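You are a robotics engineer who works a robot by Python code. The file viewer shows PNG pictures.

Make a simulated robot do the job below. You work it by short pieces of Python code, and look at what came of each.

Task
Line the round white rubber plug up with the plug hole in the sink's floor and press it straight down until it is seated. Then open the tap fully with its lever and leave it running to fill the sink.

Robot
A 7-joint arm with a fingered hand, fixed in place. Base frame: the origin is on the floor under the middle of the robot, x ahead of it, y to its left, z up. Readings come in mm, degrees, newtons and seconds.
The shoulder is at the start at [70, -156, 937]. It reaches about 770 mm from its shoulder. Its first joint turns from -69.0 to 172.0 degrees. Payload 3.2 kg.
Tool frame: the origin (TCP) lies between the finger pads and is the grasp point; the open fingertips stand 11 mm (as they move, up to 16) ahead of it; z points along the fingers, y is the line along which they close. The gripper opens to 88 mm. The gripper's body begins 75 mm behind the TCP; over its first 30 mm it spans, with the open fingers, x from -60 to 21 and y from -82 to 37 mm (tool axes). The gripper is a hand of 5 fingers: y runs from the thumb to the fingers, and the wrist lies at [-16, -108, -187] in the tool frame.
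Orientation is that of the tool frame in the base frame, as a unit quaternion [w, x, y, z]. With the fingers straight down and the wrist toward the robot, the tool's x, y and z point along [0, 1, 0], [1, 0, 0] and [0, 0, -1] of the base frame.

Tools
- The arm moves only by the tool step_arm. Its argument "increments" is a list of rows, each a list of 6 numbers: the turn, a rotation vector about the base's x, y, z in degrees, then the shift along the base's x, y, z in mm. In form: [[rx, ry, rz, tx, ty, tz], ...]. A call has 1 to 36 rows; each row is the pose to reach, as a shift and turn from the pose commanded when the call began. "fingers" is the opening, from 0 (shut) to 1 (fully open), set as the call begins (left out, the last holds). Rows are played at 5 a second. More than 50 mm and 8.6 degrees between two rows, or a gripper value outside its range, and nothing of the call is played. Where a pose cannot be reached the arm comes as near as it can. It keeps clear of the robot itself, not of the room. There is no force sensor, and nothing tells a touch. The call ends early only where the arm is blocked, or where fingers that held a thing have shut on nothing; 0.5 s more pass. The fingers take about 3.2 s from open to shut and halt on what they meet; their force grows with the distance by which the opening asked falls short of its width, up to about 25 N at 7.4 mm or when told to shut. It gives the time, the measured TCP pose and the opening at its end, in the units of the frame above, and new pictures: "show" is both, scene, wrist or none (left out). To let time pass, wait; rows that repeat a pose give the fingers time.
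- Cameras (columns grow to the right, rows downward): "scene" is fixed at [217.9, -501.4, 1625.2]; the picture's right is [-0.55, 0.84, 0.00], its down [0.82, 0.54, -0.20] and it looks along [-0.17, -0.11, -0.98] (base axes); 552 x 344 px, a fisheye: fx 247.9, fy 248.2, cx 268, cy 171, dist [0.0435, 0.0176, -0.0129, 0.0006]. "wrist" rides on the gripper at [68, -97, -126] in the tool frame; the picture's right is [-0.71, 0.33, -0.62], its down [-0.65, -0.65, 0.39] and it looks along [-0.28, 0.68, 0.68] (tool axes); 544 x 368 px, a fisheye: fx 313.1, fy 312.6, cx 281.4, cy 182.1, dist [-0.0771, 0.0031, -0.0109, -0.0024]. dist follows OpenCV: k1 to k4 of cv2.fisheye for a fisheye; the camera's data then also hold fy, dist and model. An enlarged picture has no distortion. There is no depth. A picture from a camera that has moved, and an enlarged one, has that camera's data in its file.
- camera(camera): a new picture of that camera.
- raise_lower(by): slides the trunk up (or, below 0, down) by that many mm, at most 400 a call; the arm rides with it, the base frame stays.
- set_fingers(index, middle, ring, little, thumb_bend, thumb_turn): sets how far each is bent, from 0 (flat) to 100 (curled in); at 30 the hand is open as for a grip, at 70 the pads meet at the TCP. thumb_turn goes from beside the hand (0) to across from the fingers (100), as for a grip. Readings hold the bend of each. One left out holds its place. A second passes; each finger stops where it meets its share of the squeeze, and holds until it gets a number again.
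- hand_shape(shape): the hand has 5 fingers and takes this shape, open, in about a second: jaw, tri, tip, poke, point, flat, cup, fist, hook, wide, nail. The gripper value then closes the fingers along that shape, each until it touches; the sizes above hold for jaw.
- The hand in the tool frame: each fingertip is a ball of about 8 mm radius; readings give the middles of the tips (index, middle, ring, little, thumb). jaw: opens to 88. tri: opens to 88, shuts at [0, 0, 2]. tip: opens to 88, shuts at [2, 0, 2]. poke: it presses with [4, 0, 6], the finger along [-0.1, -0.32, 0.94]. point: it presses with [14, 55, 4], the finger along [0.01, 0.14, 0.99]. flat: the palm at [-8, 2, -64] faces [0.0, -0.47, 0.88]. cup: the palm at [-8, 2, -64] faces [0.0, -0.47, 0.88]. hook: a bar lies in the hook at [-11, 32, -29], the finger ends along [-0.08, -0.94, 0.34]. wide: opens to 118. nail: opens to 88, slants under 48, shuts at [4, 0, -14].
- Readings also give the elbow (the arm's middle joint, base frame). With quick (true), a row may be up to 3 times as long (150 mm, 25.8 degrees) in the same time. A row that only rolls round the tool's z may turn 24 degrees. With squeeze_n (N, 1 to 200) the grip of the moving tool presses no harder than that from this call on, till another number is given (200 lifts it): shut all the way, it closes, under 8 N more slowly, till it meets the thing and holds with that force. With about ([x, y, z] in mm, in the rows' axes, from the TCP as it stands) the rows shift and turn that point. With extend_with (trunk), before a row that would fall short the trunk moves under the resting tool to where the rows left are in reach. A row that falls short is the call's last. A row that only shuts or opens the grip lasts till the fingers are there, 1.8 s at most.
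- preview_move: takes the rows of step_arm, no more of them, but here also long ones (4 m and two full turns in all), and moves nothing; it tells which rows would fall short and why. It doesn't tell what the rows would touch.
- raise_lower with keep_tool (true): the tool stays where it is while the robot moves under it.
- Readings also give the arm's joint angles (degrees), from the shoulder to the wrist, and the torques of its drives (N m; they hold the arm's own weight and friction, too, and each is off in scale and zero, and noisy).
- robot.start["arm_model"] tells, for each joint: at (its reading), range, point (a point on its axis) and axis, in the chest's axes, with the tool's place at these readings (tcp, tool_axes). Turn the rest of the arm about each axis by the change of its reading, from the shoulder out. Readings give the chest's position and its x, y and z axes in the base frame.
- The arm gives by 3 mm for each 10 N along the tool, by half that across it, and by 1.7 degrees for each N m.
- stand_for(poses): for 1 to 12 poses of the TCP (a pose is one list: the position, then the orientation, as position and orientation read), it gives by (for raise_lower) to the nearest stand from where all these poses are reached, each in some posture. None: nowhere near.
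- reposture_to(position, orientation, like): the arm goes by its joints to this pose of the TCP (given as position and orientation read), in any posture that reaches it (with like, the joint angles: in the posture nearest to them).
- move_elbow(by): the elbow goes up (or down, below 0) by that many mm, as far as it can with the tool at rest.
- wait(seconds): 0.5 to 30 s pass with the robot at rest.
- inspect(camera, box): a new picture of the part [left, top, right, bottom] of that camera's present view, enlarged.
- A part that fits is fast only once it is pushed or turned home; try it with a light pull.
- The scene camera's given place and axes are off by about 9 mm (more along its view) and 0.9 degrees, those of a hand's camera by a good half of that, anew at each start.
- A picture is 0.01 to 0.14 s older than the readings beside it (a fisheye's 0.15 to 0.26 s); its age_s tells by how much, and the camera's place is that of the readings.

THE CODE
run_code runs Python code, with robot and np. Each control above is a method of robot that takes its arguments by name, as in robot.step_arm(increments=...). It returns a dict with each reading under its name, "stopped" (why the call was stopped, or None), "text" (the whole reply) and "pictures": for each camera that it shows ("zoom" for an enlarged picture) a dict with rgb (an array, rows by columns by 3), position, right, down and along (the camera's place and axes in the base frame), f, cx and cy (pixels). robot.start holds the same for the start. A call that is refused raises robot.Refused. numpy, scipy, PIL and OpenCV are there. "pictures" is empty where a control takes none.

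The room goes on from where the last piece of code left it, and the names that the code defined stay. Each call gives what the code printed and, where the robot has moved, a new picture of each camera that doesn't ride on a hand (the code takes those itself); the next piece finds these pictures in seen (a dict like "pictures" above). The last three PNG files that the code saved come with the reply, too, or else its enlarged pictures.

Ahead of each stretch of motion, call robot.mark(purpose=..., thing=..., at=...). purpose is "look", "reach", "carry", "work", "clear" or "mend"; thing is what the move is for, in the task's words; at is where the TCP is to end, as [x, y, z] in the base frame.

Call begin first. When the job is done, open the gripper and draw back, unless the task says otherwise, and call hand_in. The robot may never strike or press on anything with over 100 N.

Request:
begin()

```text
The code runs in /workdir/runs/start0.
time_s: 0.0
position: [316.0, -443.3, 1190.3]
orientation: [0.0, 0.708, 0.706, 0.0]
width: 88.0
shape: jaw
bend: [30.0, 30.0, 30.0, 30.0, 30.0, 98.0]
fingertips: [[9.5, 50.5, -1.5], [-10.1, 51.7, 3.6], [-28.3, 51.5, -1.0], [-45.8, 47.0, -19.9], [0.0, -52.4, 1.5]]
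joint angles: [162.6, 21.3, -90.1, 21.6, -116.0, 115.2, 131.1]
joint torques: [5.16, -7.63, -0.64, -3.2, 0.44, -0.48, 0.03]
elbow: [138.2, -273.6, 1148.5]
trunk travel left (down, up): [-563.0, 277.0]
chest position: [-0.7, -2.6, 936.3]
chest axes: [[1.0, -0.0004, 0.0], [0.0004, 1.0, 0.0018], [0.0, -0.0018, 1.0]]
at 0 s; pictures: scene
```

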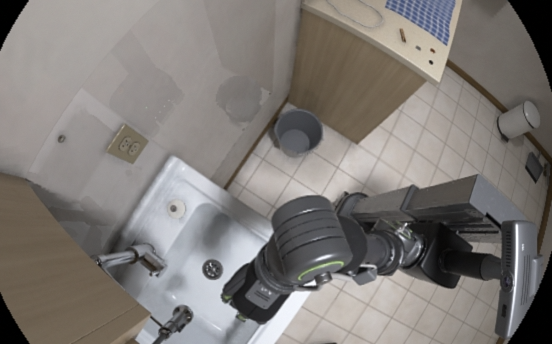

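```python
print(robot.start.keys())
print(robot.start['arm_model'])
from PIL import Image
import cv2
def save(rgb,name,s=1):
    im=Image.fromarray(np.asarray(rgb).astype(np.uint8))
    if s!=1: im=im.resize((int(im.width*s),int(im.height*s)),Image.LANCZOS)
    im.save(name)
sc=robot.camera(camera='scene')['pictures']['scene']
print({k:v for k,v in sc.items() if k!='rgb'})
w0=robot.camera(camera='wrist')['pictures']['wrist']
print({k:v for k,v in w0.items() if k!='rgb'})
z0=robot.inspect(camera='scene',box=[70,140,330,344])['pictures']['zoom']
print({k:v for k,v in z0.items() if k!='rgb'}, z0['rgb'].shape)
save(sc['rgb'],'sc.png',2.5);save(w0['rgb'],'w0.png',2.5);save(z0['rgb'],'z0.png',2)
```

```text
dict_keys(['stopped', 'text', 'time_s', 'position', 'orientation', 'width', 'shape', 'bend', 'fingertips', 'joint angles', 'joint torques', 'elbow', 'trunk travel left (down, up)', 'chest position', 'chest axes', 'pictures', 'arm_model'])
{'at': [162.61, 21.27, -90.06, 21.64, -115.99, 115.18, 131.11], 'range': [[-66.0, 170.0], [-23.0, 147.0], [-147.0, 147.0], [2.0, 144.0], [-164.0, 164.0], [-115.0, 115.0], [-172.0, 172.0]], 'point': [[70.0, -88.4, 0.4], [70.0, -154.0, 0.5], [90.7, -181.0, 66.9], [136.1, -270.0, 212.0], [163.0, -315.1, 298.0], [207.9, -454.9, 442.1], [241.0, -455.1, 398.2]], 'axis': [[0.0, -1.0, 0.0018], [0.9543, -0.0005, -0.2988], [0.2784, -0.3611, 0.89], [0.9542, -0.0016, -0.2992], [0.2185, -0.6796, 0.7003], [0.6019, 0.6587, 0.4514], [0.6022, -0.0032, -0.7983]], 'slides': [False, False, False, False, False, False, False], 'tcp': [315.8, -439.4, 255.3], 'tool_axes': [[0.0006, 1.0, -0.0035], [1.0, -0.0006, 0.0005], [0.0005, -0.0035, -1.0]]}
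{'position': array([ 217.9, -501.4, 1625.2]), 'right': array([-0.5492,  0.8357,  0.    ]), 'down': array([ 0.8186,  0.5379, -0.2013]), 'along': array([-0.1682, -0.1105, -0.9795]), 'f': 247.9, 'cx': 268.0, 'cy': 171.0, 'fy': 248.2, 'dist': array([ 0.0435,  0.0176, -0.0129,  0.0006]), 'model': 'fisheye', 'age_s': 0.188}
{'position': array([ 219.3, -375.4, 1316.7]), 'right': array([ 0.3306, -0.7072,  0.6249]), 'down': array([-0.6532, -0.6494, -0.3894]), 'along': array([ 0.6812, -0.2795, -0.6766]), 'f': 313.1, 'cx': 281.4, 'cy': 182.1, 'fy': 312.6, 'dist': array([-0.0771,  0.0031, -0.0109, -0.0024]), 'model': 'fisheye', 'age_s': 0.239}
{'position': array([ 217.9, -501.4, 1625.2]), 'right': array([-0.5492,  0.8357,  0.    ]), 'down': array([ 0.8186,  0.5379, -0.2013]), 'along': array([-0.1682, -0.1105, -0.9795]), 'f': 368.8, 'cx': 442.1, 'cy': 111.3, 'age_s': 0.188} (552, 552, 3)
at 0 s; pictures: sc.png, w0.png, z0.png
```

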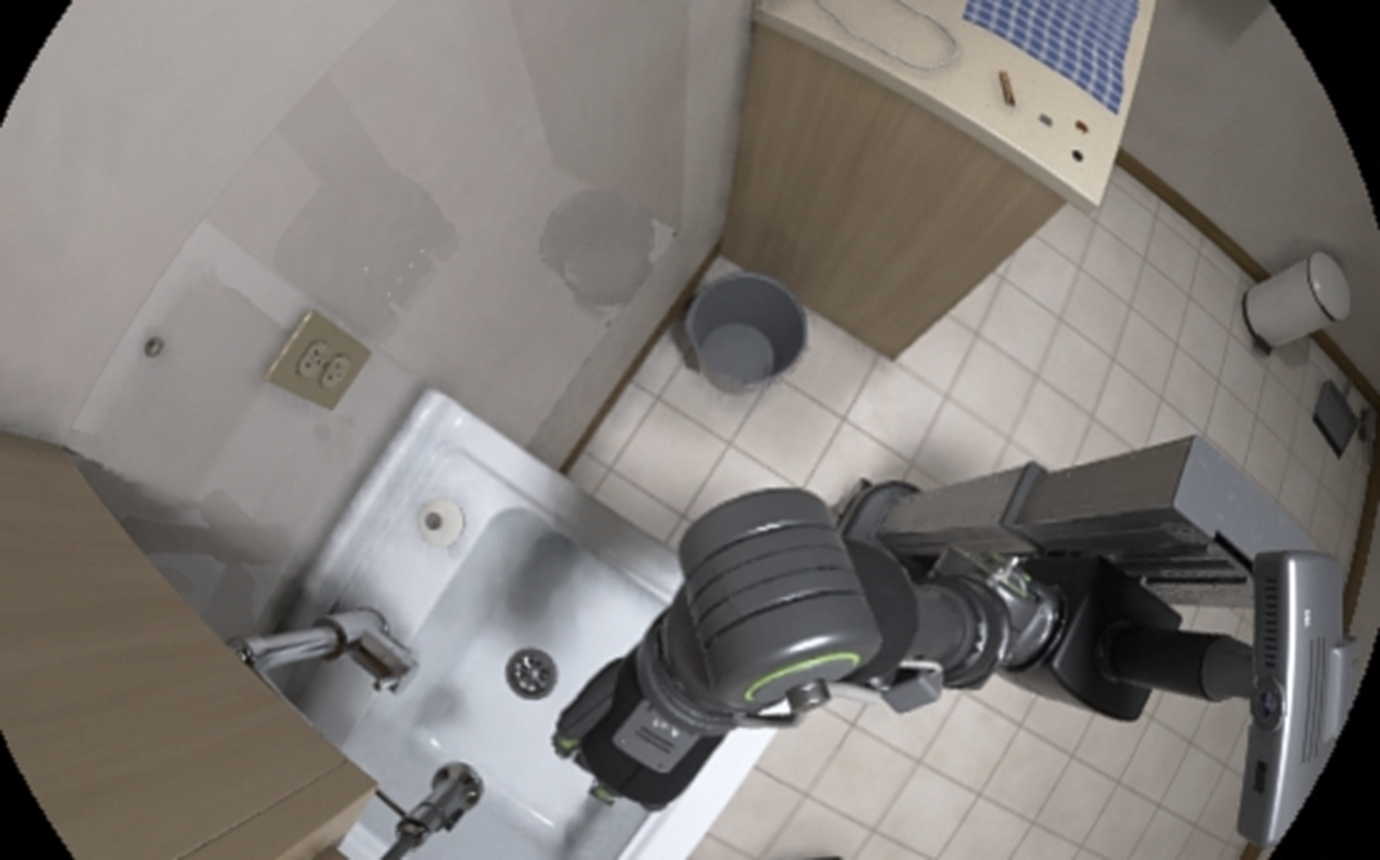

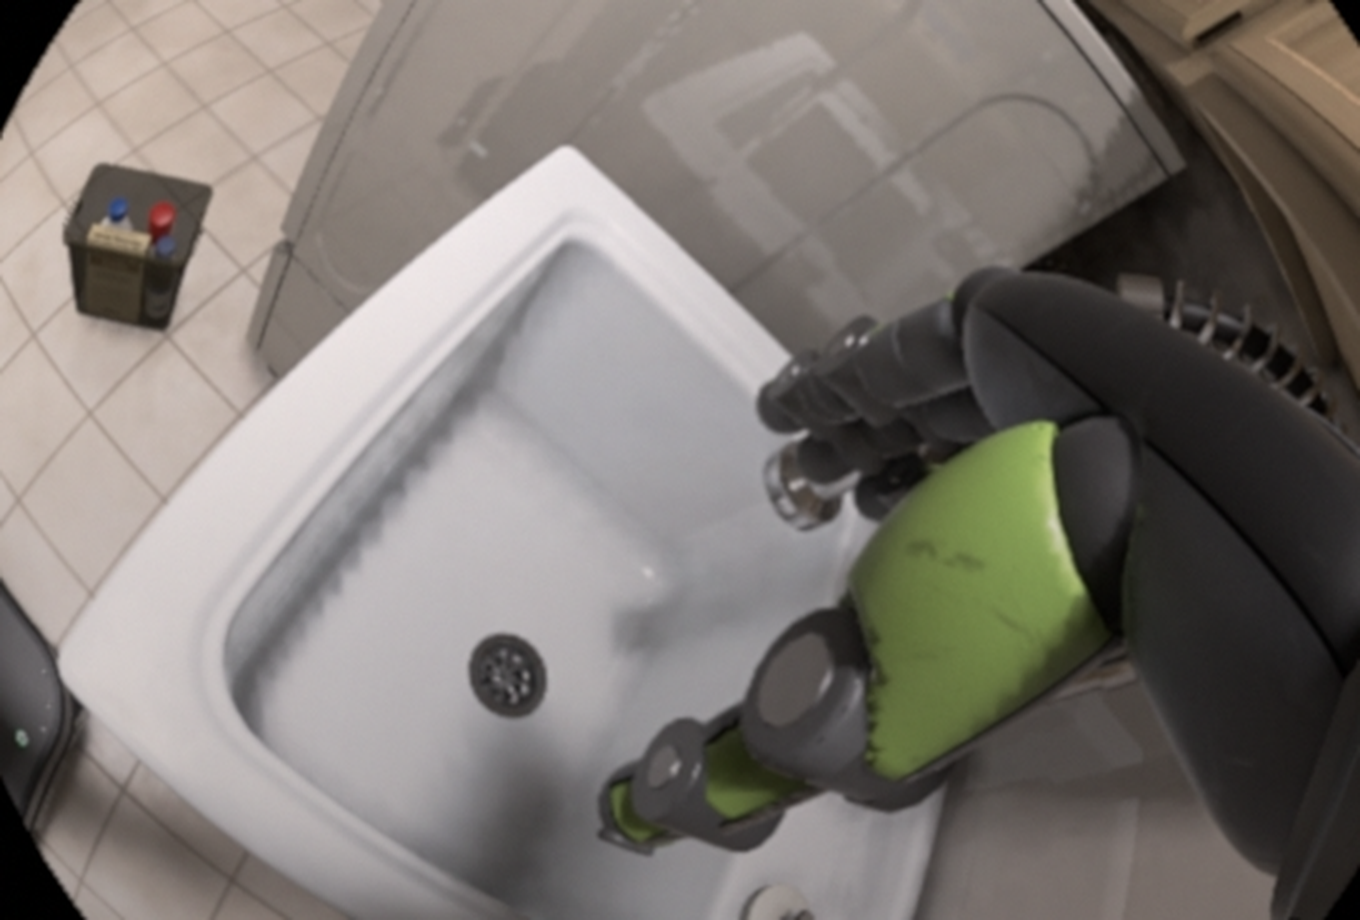

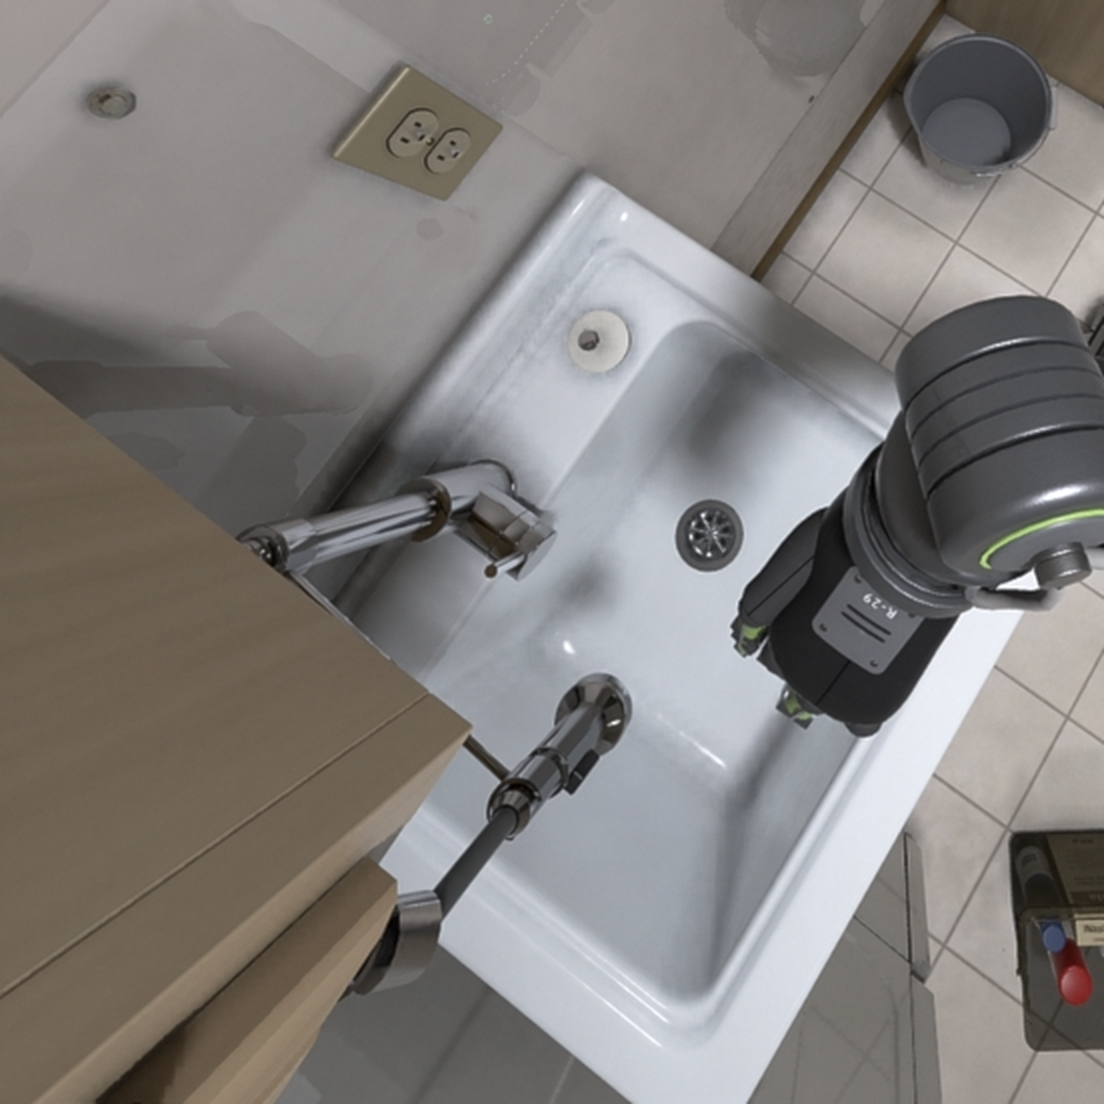

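```python
def zoom(cam,box):
    return robot.inspect(camera=cam,box=box)['pictures']['zoom']
zp=zoom('scene',[153,185,199,231])
zt=zoom('scene',[105,225,185,305])
zd=zoom('scene',[189,246,235,292])
for z in (zp,zt,zd): print(z['rgb'].shape,z['f'],z['cx'],z['cy'])
save(zp['rgb'],'a.png',2);save(zt['rgb'],'b.png',2);save(zd['rgb'],'c.png',2)
```

```text
(552, 552, 3) 2059.2 1088.0 -53.8
(552, 552, 3) 1145.2 953.7 -246.3
(552, 552, 3) 2059.2 781.3 -601.8
at 0 s; pictures: a.png, b.png, c.png
```

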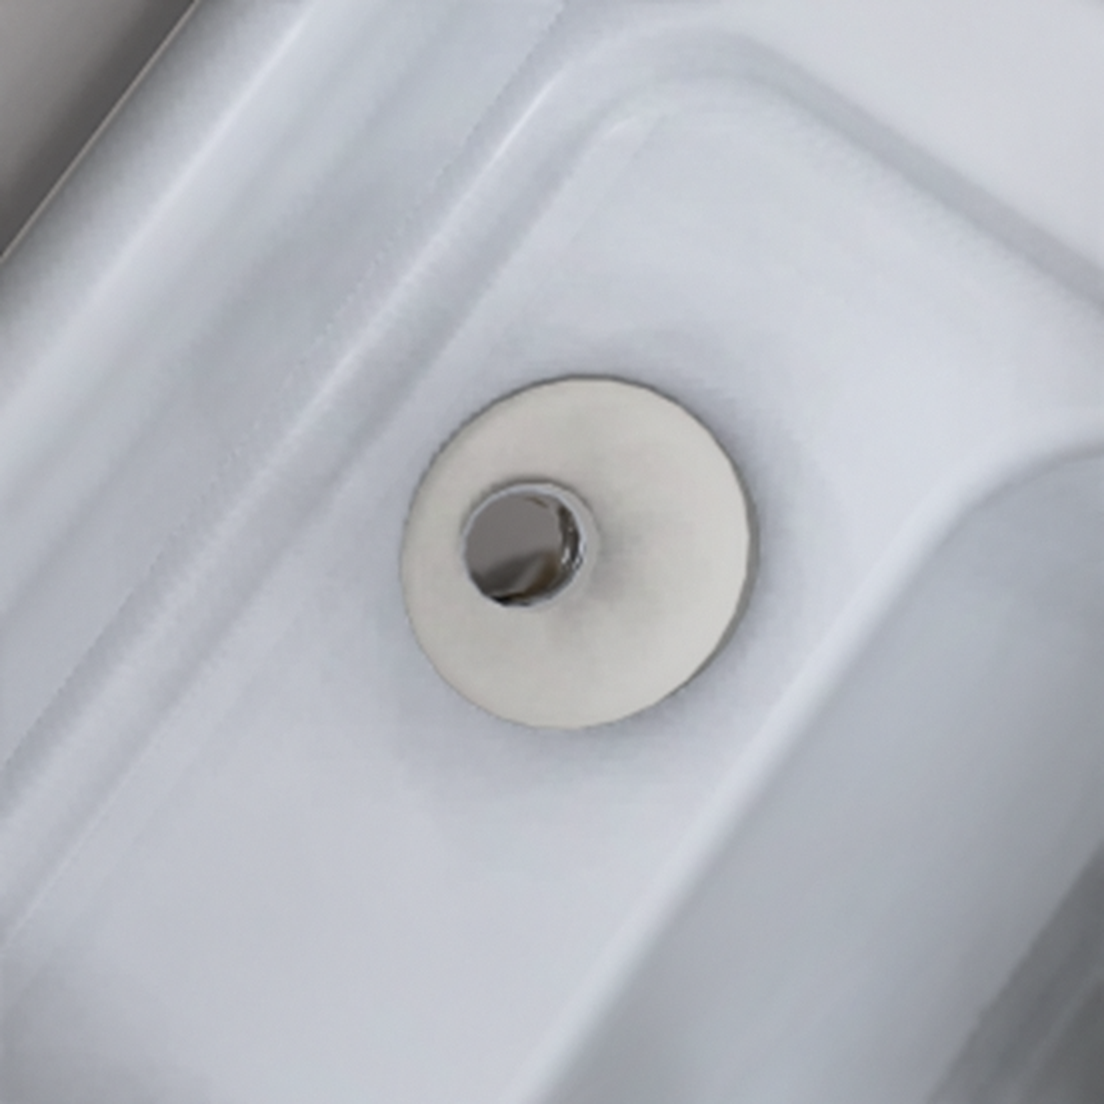

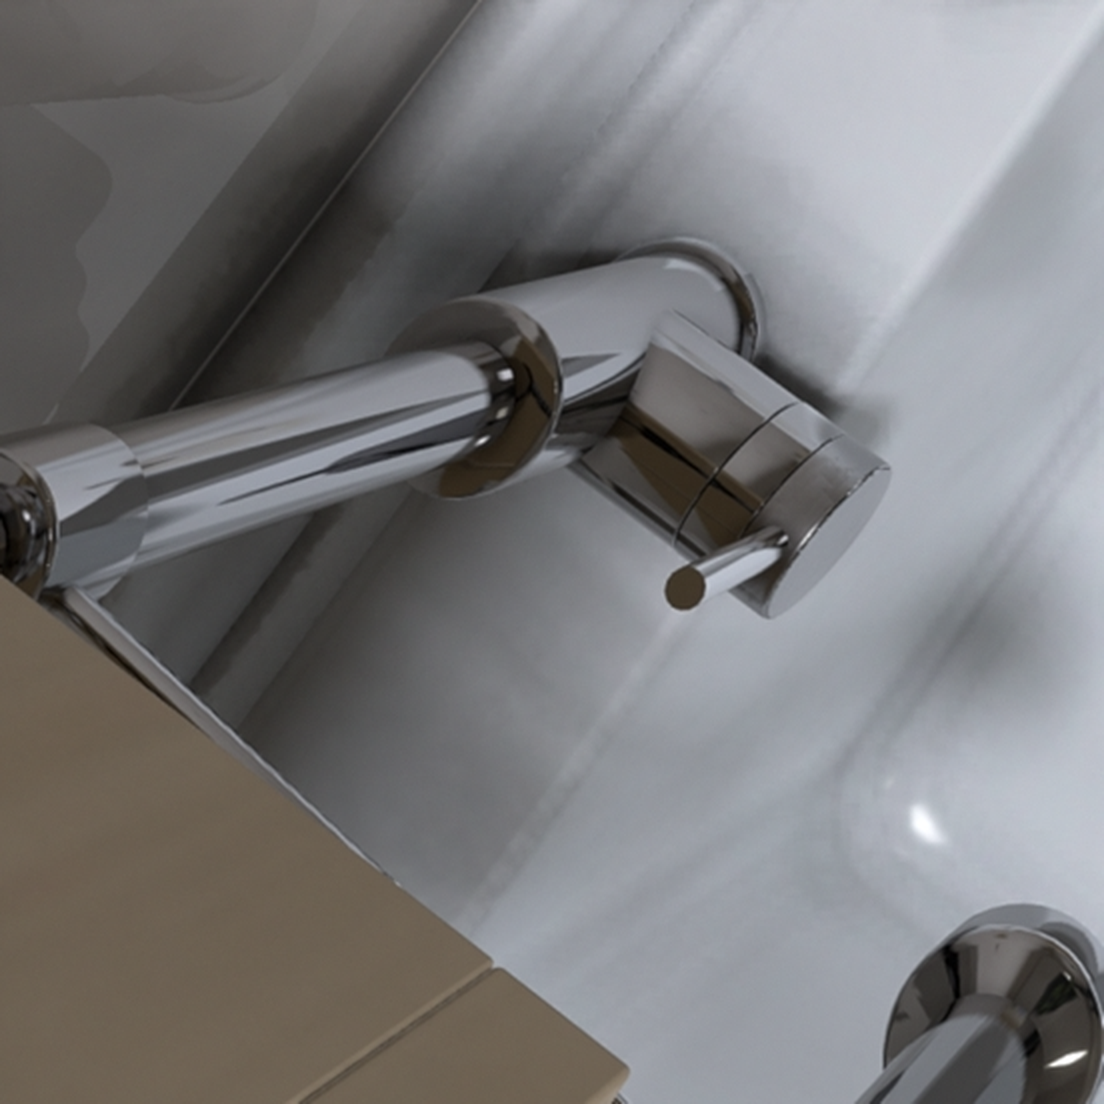

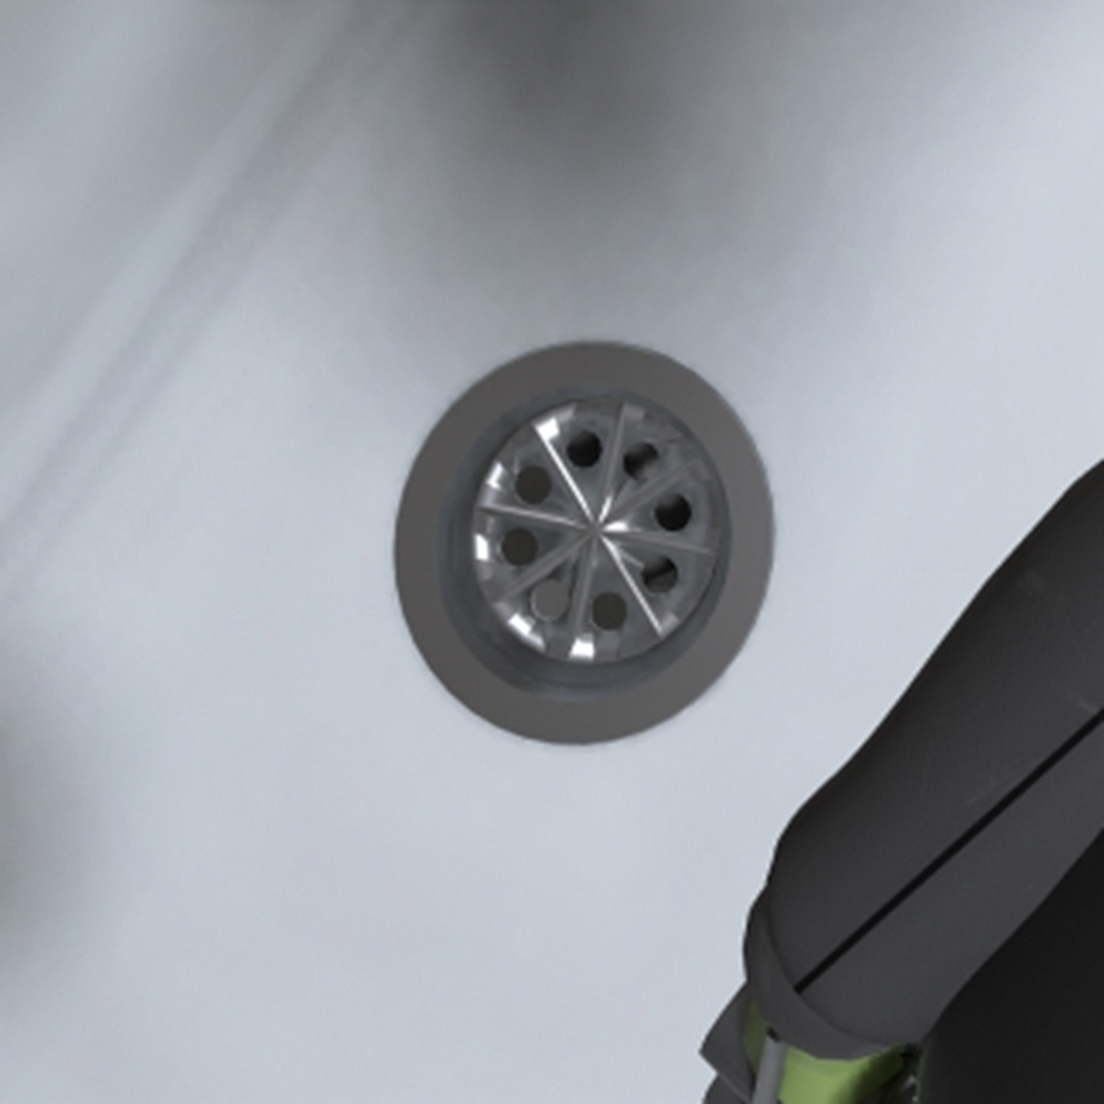

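```python
wd=zoom('wrist',[173,240,233,300])
wp=zoom('wrist',[280,318,340,368])
wa=zoom('wrist',[20,30,420,368])
for z in (wd,wp,wa): print(z['rgb'].shape,z['f'],z['cx'],z['cy'])
save(wd['rgb'],'a.png',2);save(wp['rgb'],'b.png',2);save(wa['rgb'],'c.png',2)
```

```text
(544, 544, 3) 2029.3 828.0 -352.0
(544, 544, 3) 2029.3 48.3 -934.5
(544, 544, 3) 175.7 376.6 166.9
at 0 s; pictures: a.png, b.png, c.png
```

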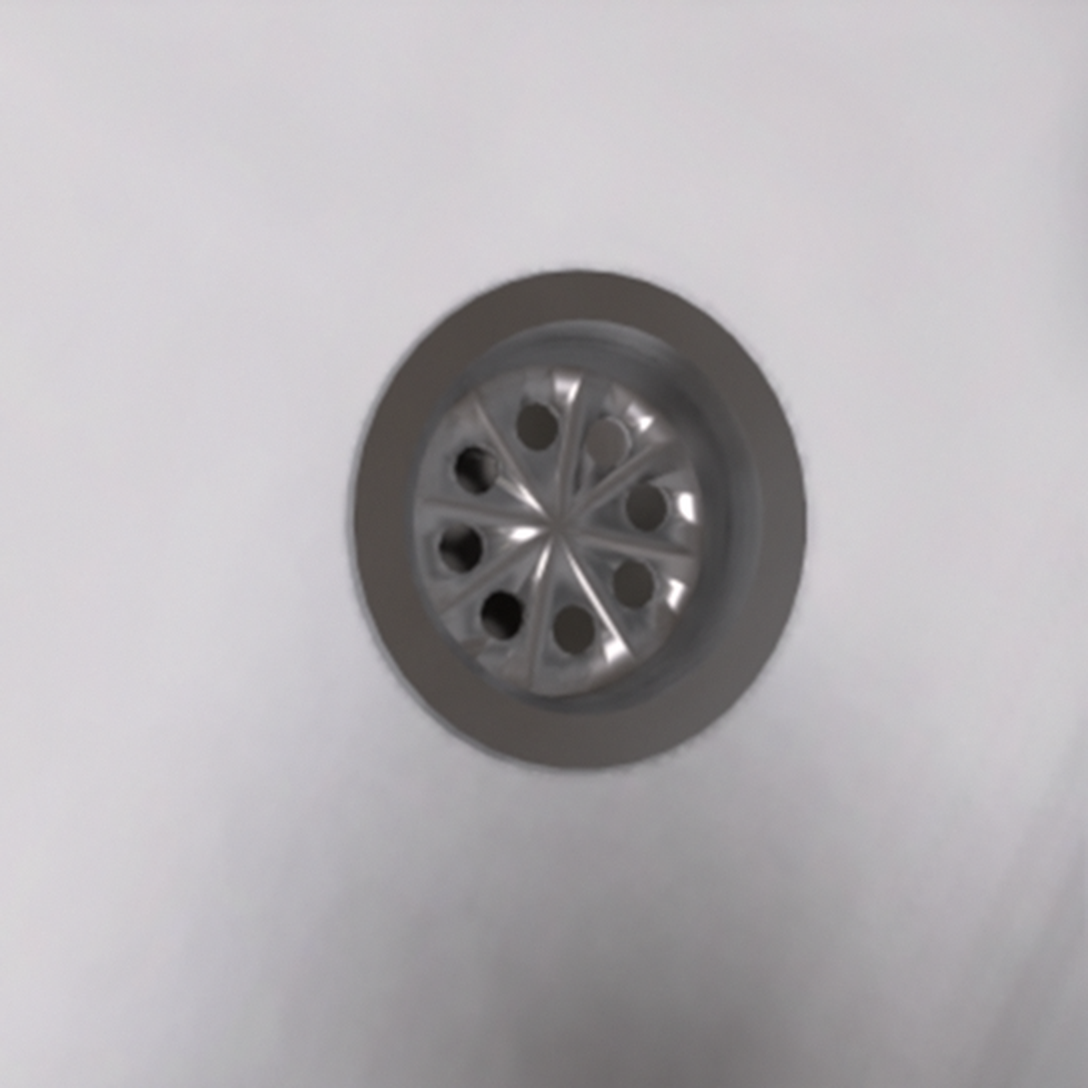

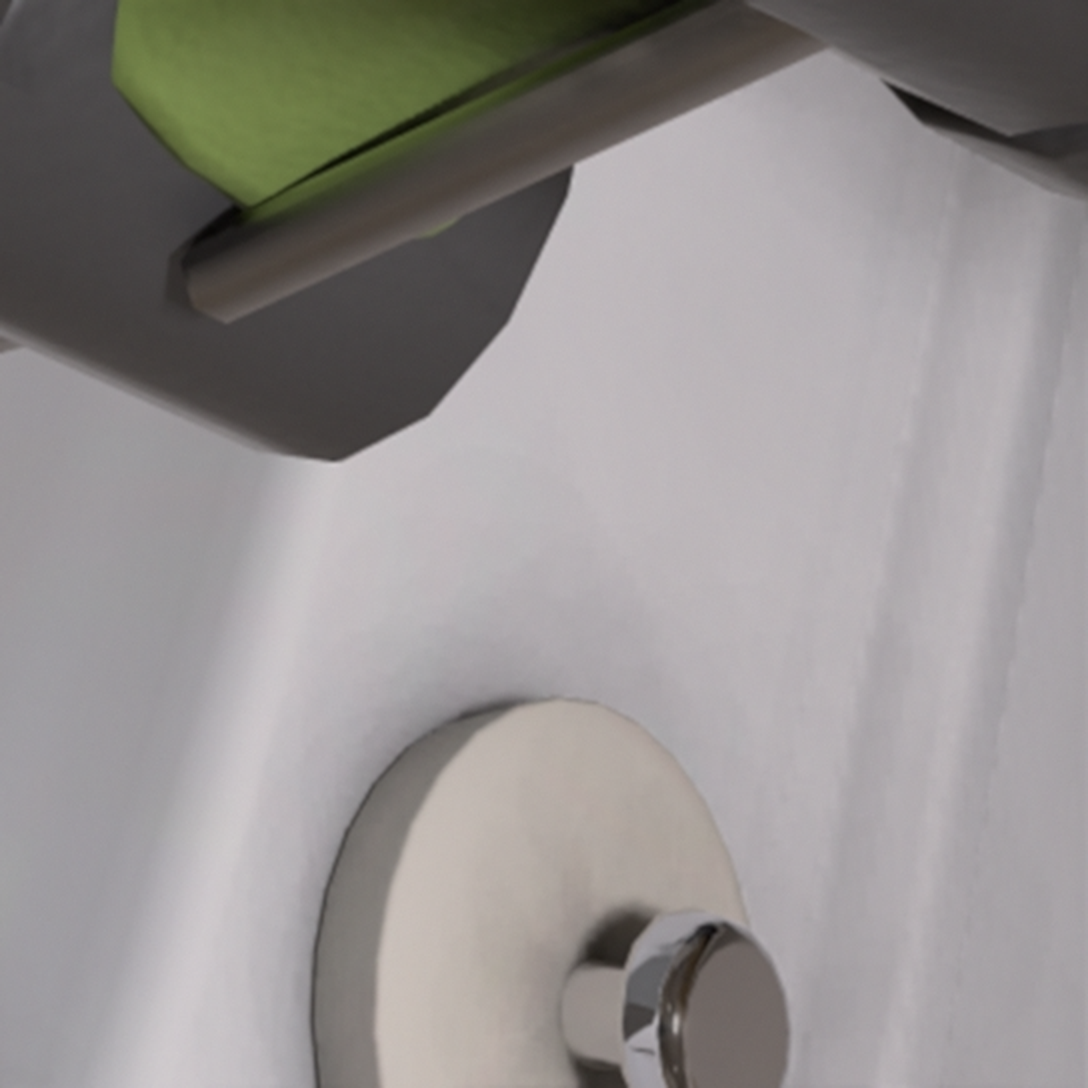

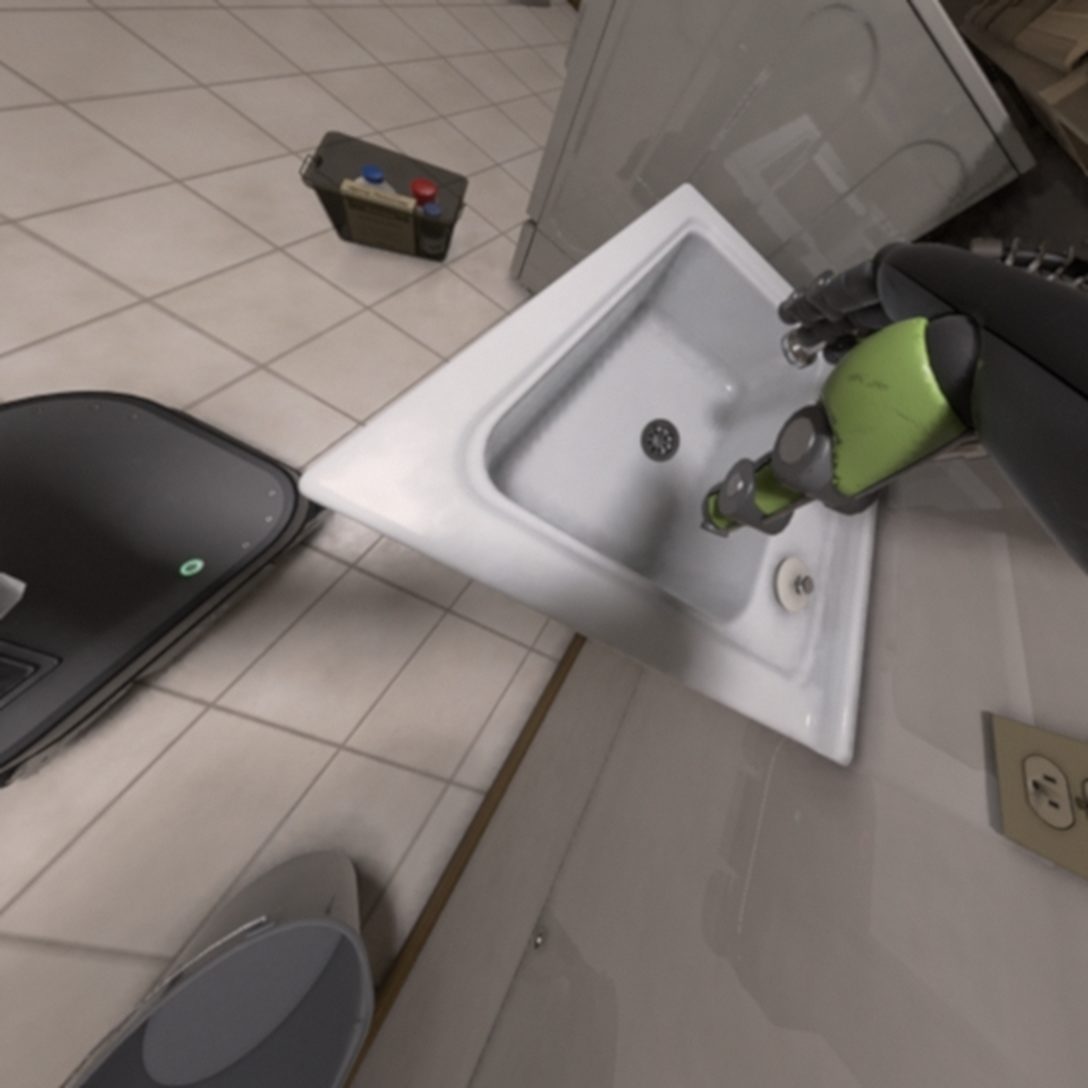

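```python
from scipy.spatial.transform import Rotation as Rot
np.set_printoptions(precision=2,suppress=True,linewidth=150)
def camR(c): return np.array([c['right'],c['down'],c['along']]).T
def ray(c,u,v,s=1):
    u=(u+.5)/s-.5; v=(v+.5)/s-.5
    if c.get('model')=='fisheye':
        K=np.array([[c['f'],0,c['cx']],[0,c['fy'],c['cy']],[0,0,1.]])
        p=cv2.fisheye.undistortPoints(np.array([[[u,v]]],float),K,np.array(c['dist'],float))[0,0]
    else: p=[(u-c['cx'])/c['f'],(v-c['cy'])/c['f']]
    d=camR(c)@np.array([p[0],p[1],1.]); return np.array(c['position'],float),d/np.linalg.norm(d)
def proj(c,P,s=1):
    P=np.atleast_2d(np.array(P,float)); q=(P-c['position'])@camR(c)
    if c.get('model')=='fisheye':
        r=np.hypot(q[:,0],q[:,1]); th=np.arctan2(r,q[:,2]); k=c['dist']
        td=th*(1+k[0]*th**2+k[1]*th**4+k[2]*th**6+k[3]*th**8)
        uv=np.c_[c['f']*td*q[:,0]/r+c['cx'],c['fy']*td*q[:,1]/r+c['cy']]
    else: uv=np.c_[c['f']*q[:,0]/q[:,2]+c['cx'],c['f']*q[:,1]/q[:,2]+c['cy']]
    return (uv+.5)*s-.5
def tri(*rays):
    A=np.zeros((3,3));b=np.zeros(3)
    for o,d in rays:
        M=np.eye(3)-np.outer(d,d);A+=M;b+=M@o
    p=np.linalg.solve(A,b)
    return p,np.array([np.linalg.norm(np.cross(p-o,d)) for o,d in rays])
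def atz(r,z): o,d=r; return o+d*(z-o[2])/d[2]
print('drain',tri(ray(zd,585,542,2),ray(wd,581,519,2)))
print('strainer',tri(ray(zd,596,530,2),ray(wd,557,527,2)))
print('knob',tri(ray(zp,519,546,2),ray(wp,732,1024,2)))
print('corner back',tri(ray(z0,586,172,2),ray(wa,850,766,2)))
print('corner inner far',tri(ray(z0,690,1010,2),ray(wa,695,232,2)))
print('spray',tri(ray(z0,593,712,2),ray(wa,797,349,2)))
print('red cap',tri(ray(z0,1076,988,2),ray(wa,423,188,2)))
print('blue cap',tri(ray(z0,1054,936,2),ray(wa,372,172,2)))
print('socket corner',tri(ray(z0,503,125,2),ray(wa,1001,832,2)),tri(ray(z0,447,200,2),ray(wa,991,714,2)))
```

```text
drain (array([ 501.9 , -577.59,  639.05]), array([2.47, 2.47]))
strainer (array([ 501.54, -577.47,  630.02]), array([1.97, 1.97]))
knob (array([ 337.92, -744.78,  945.57]), array([2.73, 2.73]))
corner back (array([ 212.18, -835.95,  960.44]), array([3.99, 3.99]))
corner inner far (array([ 735.59, -355.63,  895.92]), array([2.58, 2.58]))
spray (array([ 523.26, -546.16, 1048.48]), array([1.47, 1.47]))
red cap (array([843.73, 266.77, 244.19]), array([3.27, 3.27]))
blue cap (array([519.34, -67.39, 823.36]), array([44.46, 44.46]))
socket corner (array([ 219.02, -839.26, 1101.28]), array([2.8, 2.8])) (array([ 285.32, -835.56, 1103.73]), array([3.34, 3.34]))
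at 0 s; pictures: none, as the robot has not moved
```

```python
def aty(r,y): o,d=r; return o+d*(y-o[1])/d[1]
def atx(r,x): o,d=r; return o+d*(x-o[0])/d[0]
p=aty(ray(sc,65,445,2.5),-840);print('cab wall',p)
print('cab corner',atz(ray(z0,470,725,2),p[2]))
print('tap base',atz(ray(zt,680,320,2),910))
for z in (950,1000,1050,1100): print(z,'lever tip',atz(ray(zt,685,588,2),z),'root',atz(ray(zt,772,545,2),z),'cap',atz(ray(zt,828,542,2),z),'body top',atz(ray(zt,472,397,2),z))
for z in (910,930,950): print('front corner',atz(ray(wa,300,487,2),z),atz(ray(wa,686,183,2),z), 'scene front edge',atz(ray(z0,1020,625,2),z),atz(ray(z0,750,1100,2),z),'left edge',atz(ray(z0,890,372,2),z))
def rect(c,z,x0,x1,y0,y1,res=1.):
    xs=np.arange(x0,x1,res);ys=np.arange(y1,y0,-res)
    X,Y=np.meshgrid(xs,ys);P=np.c_[X.ravel(),Y.ravel(),np.full(X.size,z)]
    uv=proj(c,P).reshape(X.shape+(2,)).astype(np.float32)
    im=cv2.remap(np.asarray(c['rgb']).astype(np.uint8),uv[...,0],uv[...,1],cv2.INTER_CUBIC)
    for x in range(int(np.ceil(x0/100))*100,x1,100):
        u=int((x-x0)/res);cv2.line(im,(u,0),(u,im.shape[0]),(255,0,0),1);cv2.putText(im,str(x),(u+2,12),0,.45,(255,255,0))
    for y in range(int(np.ceil(y0/100))*100,y1,100):
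        v=int((y1-y)/res);cv2.line(im,(0,v),(im.shape[1],v),(255,0,0),1);cv2.putText(im,str(y),(2,v-2),0,.45,(255,255,0))
    return im
save(np.hstack([rect(z0,925,150,850,-900,-200),rect(wa,925,150,850,-900,-200)]),'a.png')
zl=zoom('scene',[135,245,177,287]);save(zl['rgb'],'b.png',2)
zr=zoom('scene',[210,150,460,344]);save(zr['rgb'],'c.png',2)
```

```text
cab wall [ 386.13 -840.   1352.86]
cab corner [ 388.06 -553.68 1352.86]
tap base [ 501.35 -751.72  910.  ]
950 lever tip [ 539.07 -691.84  950.  ] root [ 517.35 -678.86  950.  ] cap [ 508.28 -666.46  950.  ] body top [ 533.19 -773.11  950.  ]
1000 lever tip [ 515.28 -677.74 1000.  ] root [ 495.18 -665.72 1000.  ] cap [ 486.78 -654.24 1000.  ] body top [ 509.84 -752.99 1000.  ]
1050 lever tip [ 491.5  -663.63 1050.  ] root [ 473.   -652.58 1050.  ] cap [ 465.27 -642.01 1050.  ] body top [ 486.49 -732.87 1050.  ]
1100 lever tip [ 467.72 -649.53 1100.  ] root [ 450.83 -639.44 1100.  ] cap [ 443.77 -629.79 1100.  ] body top [ 463.15 -712.75 1100.  ]
front corner [ 212.04 -288.93  910.  ] [ 800.11 -287.28  910.  ] scene front edge [ 334.19 -280.85  910.  ] [ 749.12 -280.55  910.  ] left edge [ 213.07 -498.53  910.  ]
front corner [ 212.4  -293.18  930.  ] [ 771.55 -291.61  930.  ] scene front edge [ 330.93 -287.01  930.  ] [ 734.27 -286.72  930.  ] left edge [ 213.2  -498.61  930.  ]
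front corner [ 212.76 -297.43  950.  ] [ 742.99 -295.95  950.  ] scene front edge [ 327.68 -293.18  950.  ] [ 719.41 -292.9   950.  ] left edge [ 213.34 -498.69  950.  ]
at 0 s; pictures: a.png, b.png, c.png
```

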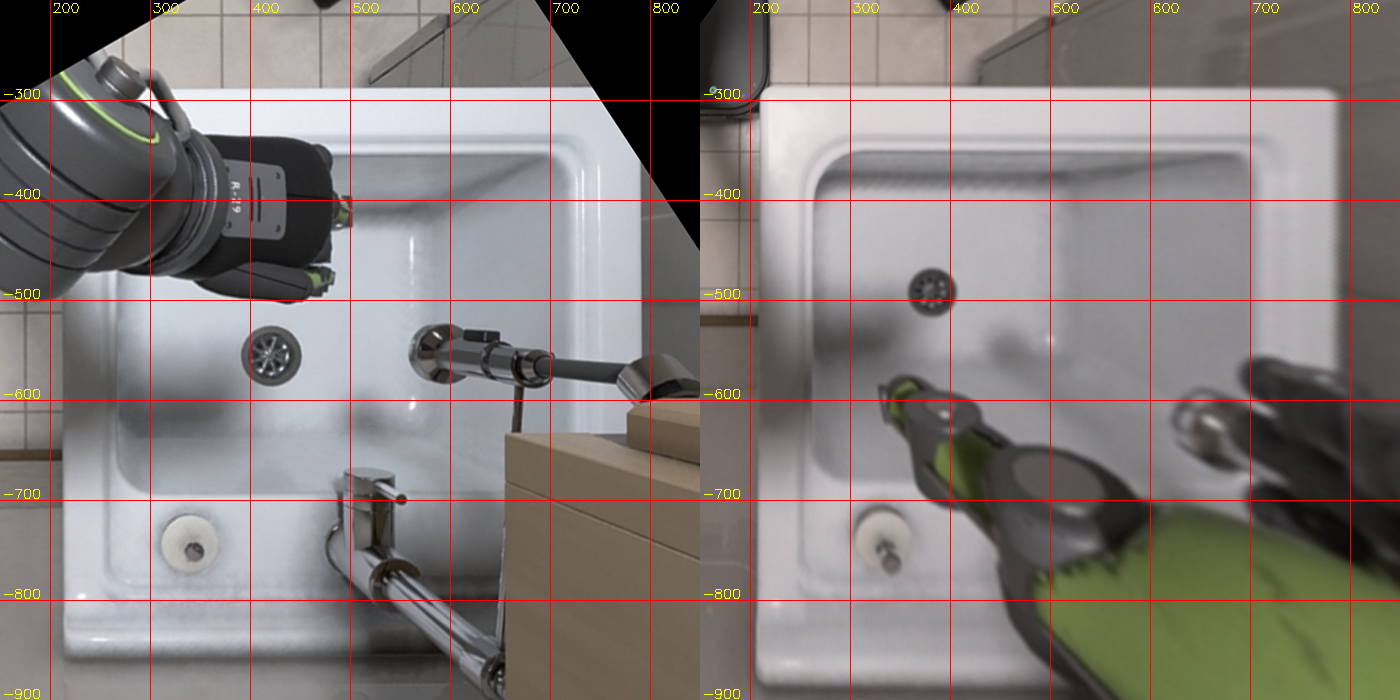

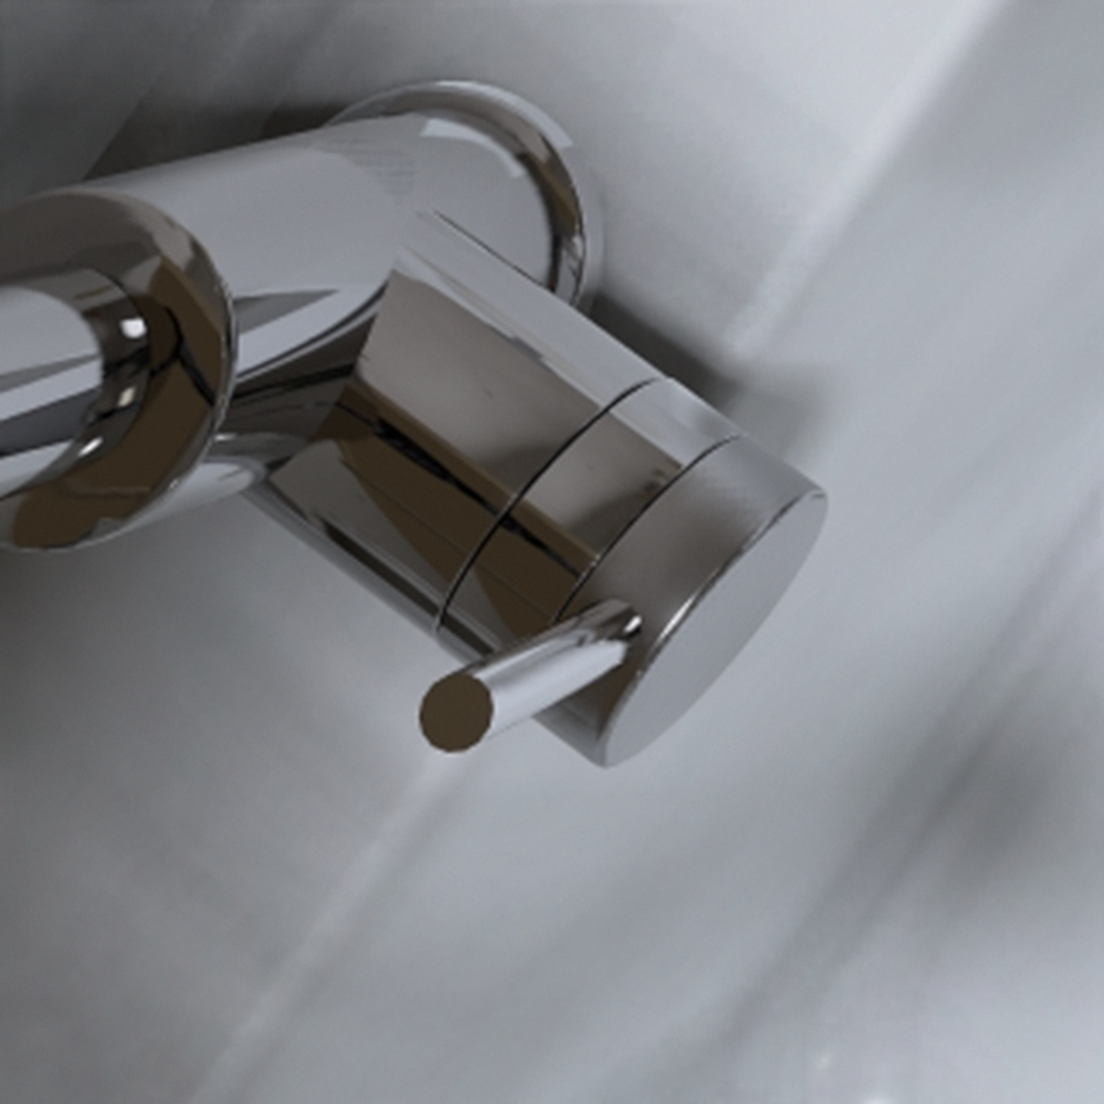

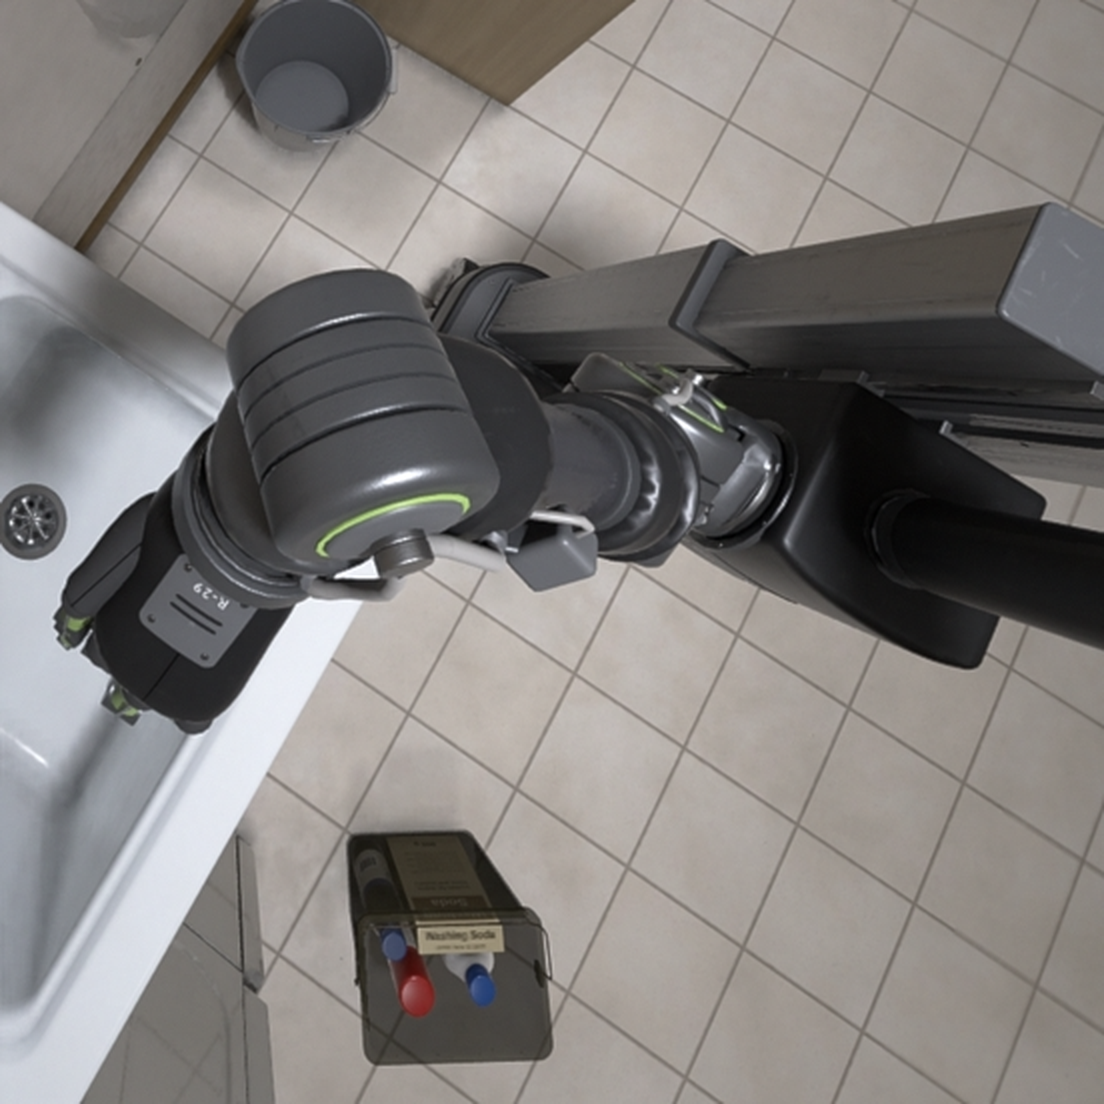

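```python
am=robot.start['arm_model']
Q0=np.array(am['at']);PT=np.array(am['point']);AX=np.array(am['axis']);AX/=np.linalg.norm(AX,axis=1)[:,None];RG=np.array(am['range'])
TA=Rot.from_matrix(np.array(am['tool_axes']).T).as_matrix()
CA=np.array(robot.start['chest axes']).T; C0=np.array(robot.start['chest position'])
def rod(a,t):
    K=np.array([[0,-a[2],a[1]],[a[2],0,-a[0]],[-a[1],a[0],0]]);return np.eye(3)+np.sin(t)*K+(1-np.cos(t))*K@K
def fk(q,cz):
    R=CA.copy();t=np.array([C0[0],C0[1],cz]);pts=[];axs=[]
    for i in range(7):
        pts.append(R@PT[i]+t);axs.append(R@AX[i])
        Ri=rod(AX[i],np.radians(q[i]-Q0[i]));t=t+R@(PT[i]-Ri@PT[i]);R=R@Ri
    return R@np.array(am['tcp'])+t,R@TA,np.array(pts),np.array(axs)
p,R,pts,axs=fk(Q0,C0[2]);print(p,R,pts,axs,sep='\n')
print(np.linalg.norm(np.diff(pts,axis=0),axis=1))
def overlay(c,s,items):
    im=np.array(Image.fromarray(np.asarray(c['rgb']).astype(np.uint8)).resize((int(c['rgb'].shape[1]*s),int(c['rgb'].shape[0]*s)),Image.LANCZOS))
    for P,col in items:
        uv=proj(c,P,s)
        if len(uv)==1: cv2.circle(im,tuple(int(round(x)) for x in uv[0]),3,col,-1)
        else: cv2.polylines(im,[np.round(uv*16).astype(np.int32)],False,col,1,cv2.LINE_AA,4)
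    return im
def circ(c,r,n=(0,0,1),N=60):
    n=np.array(n,float);n/=np.linalg.norm(n);a=np.cross(n,[1,0.01,0.02]);a/=np.linalg.norm(a);b=np.cross(n,a);t=np.linspace(0,2*np.pi,N)
    return np.array(c)+r*(np.outer(np.cos(t),a)+np.outer(np.sin(t),b))
def armov(c,q,cz,s=2):
    p,R,pts,axs=fk(q,cz)
    it=[(np.vstack([pts,p]),(255,0,0))]
    for i in (1,3,4,5,6):
        it.append((circ(pts[i],40,pts[i]-c['position']),(0,255,255)));it.append(([pts[i]-40*axs[i],pts[i]+40*axs[i]],(255,255,0)))
    return overlay(c,s,it)
save(armov(zr,Q0,C0[2]),'a.png')
def Rt(yaw,tilt=0,roll=0):
    B=np.array([[0,1,0],[1,0,0],[0,0,-1.]]).T
    return (Rot.from_euler('z',yaw,degrees=True)*Rot.from_euler('y',-tilt,degrees=True)*Rot.from_euler('x',roll,degrees=True)).as_matrix()@B
def quat(R): x,y,z,w=Rot.from_matrix(R).as_quat();return [float(w),float(x),float(y),float(z)]
def q2R(q): return Rot.from_quat([q[1],q[2],q[3],q[0]]).as_matrix()
for yaw in (-30,-45,-60):
  print(robot.stand_for(poses=[[338,-745,940]+quat(Rt(-65)),[500,-578,660]+quat(Rt(yaw))])['text'])
```

```text
[ 314.92 -442.59 1190.81]
[[ 0.  1.  0.]
 [ 1. -0. -0.]
 [-0.  0. -1.]]
[[  69.26  -91.03  936.54]
 [  69.24 -156.63  936.52]
 [  89.93 -183.76 1002.87]
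 [ 135.29 -273.04 1147.81]
 [ 162.17 -318.3  1233.73]
 [ 207.02 -458.38 1377.58]
 [ 240.12 -458.51 1333.68]]
[[-0.   -1.    0.  ]
 [ 0.95 -0.   -0.3 ]
 [ 0.28 -0.36  0.89]
 [ 0.95 -0.   -0.3 ]
 [ 0.22 -0.68  0.7 ]
 [ 0.6   0.66  0.45]
 [ 0.6  -0.   -0.8 ]]
[ 65.6   74.61 176.17 100.77 205.73  54.98]
by: None
by: None
by: None
at 0 s; pictures: scene, a.png
```

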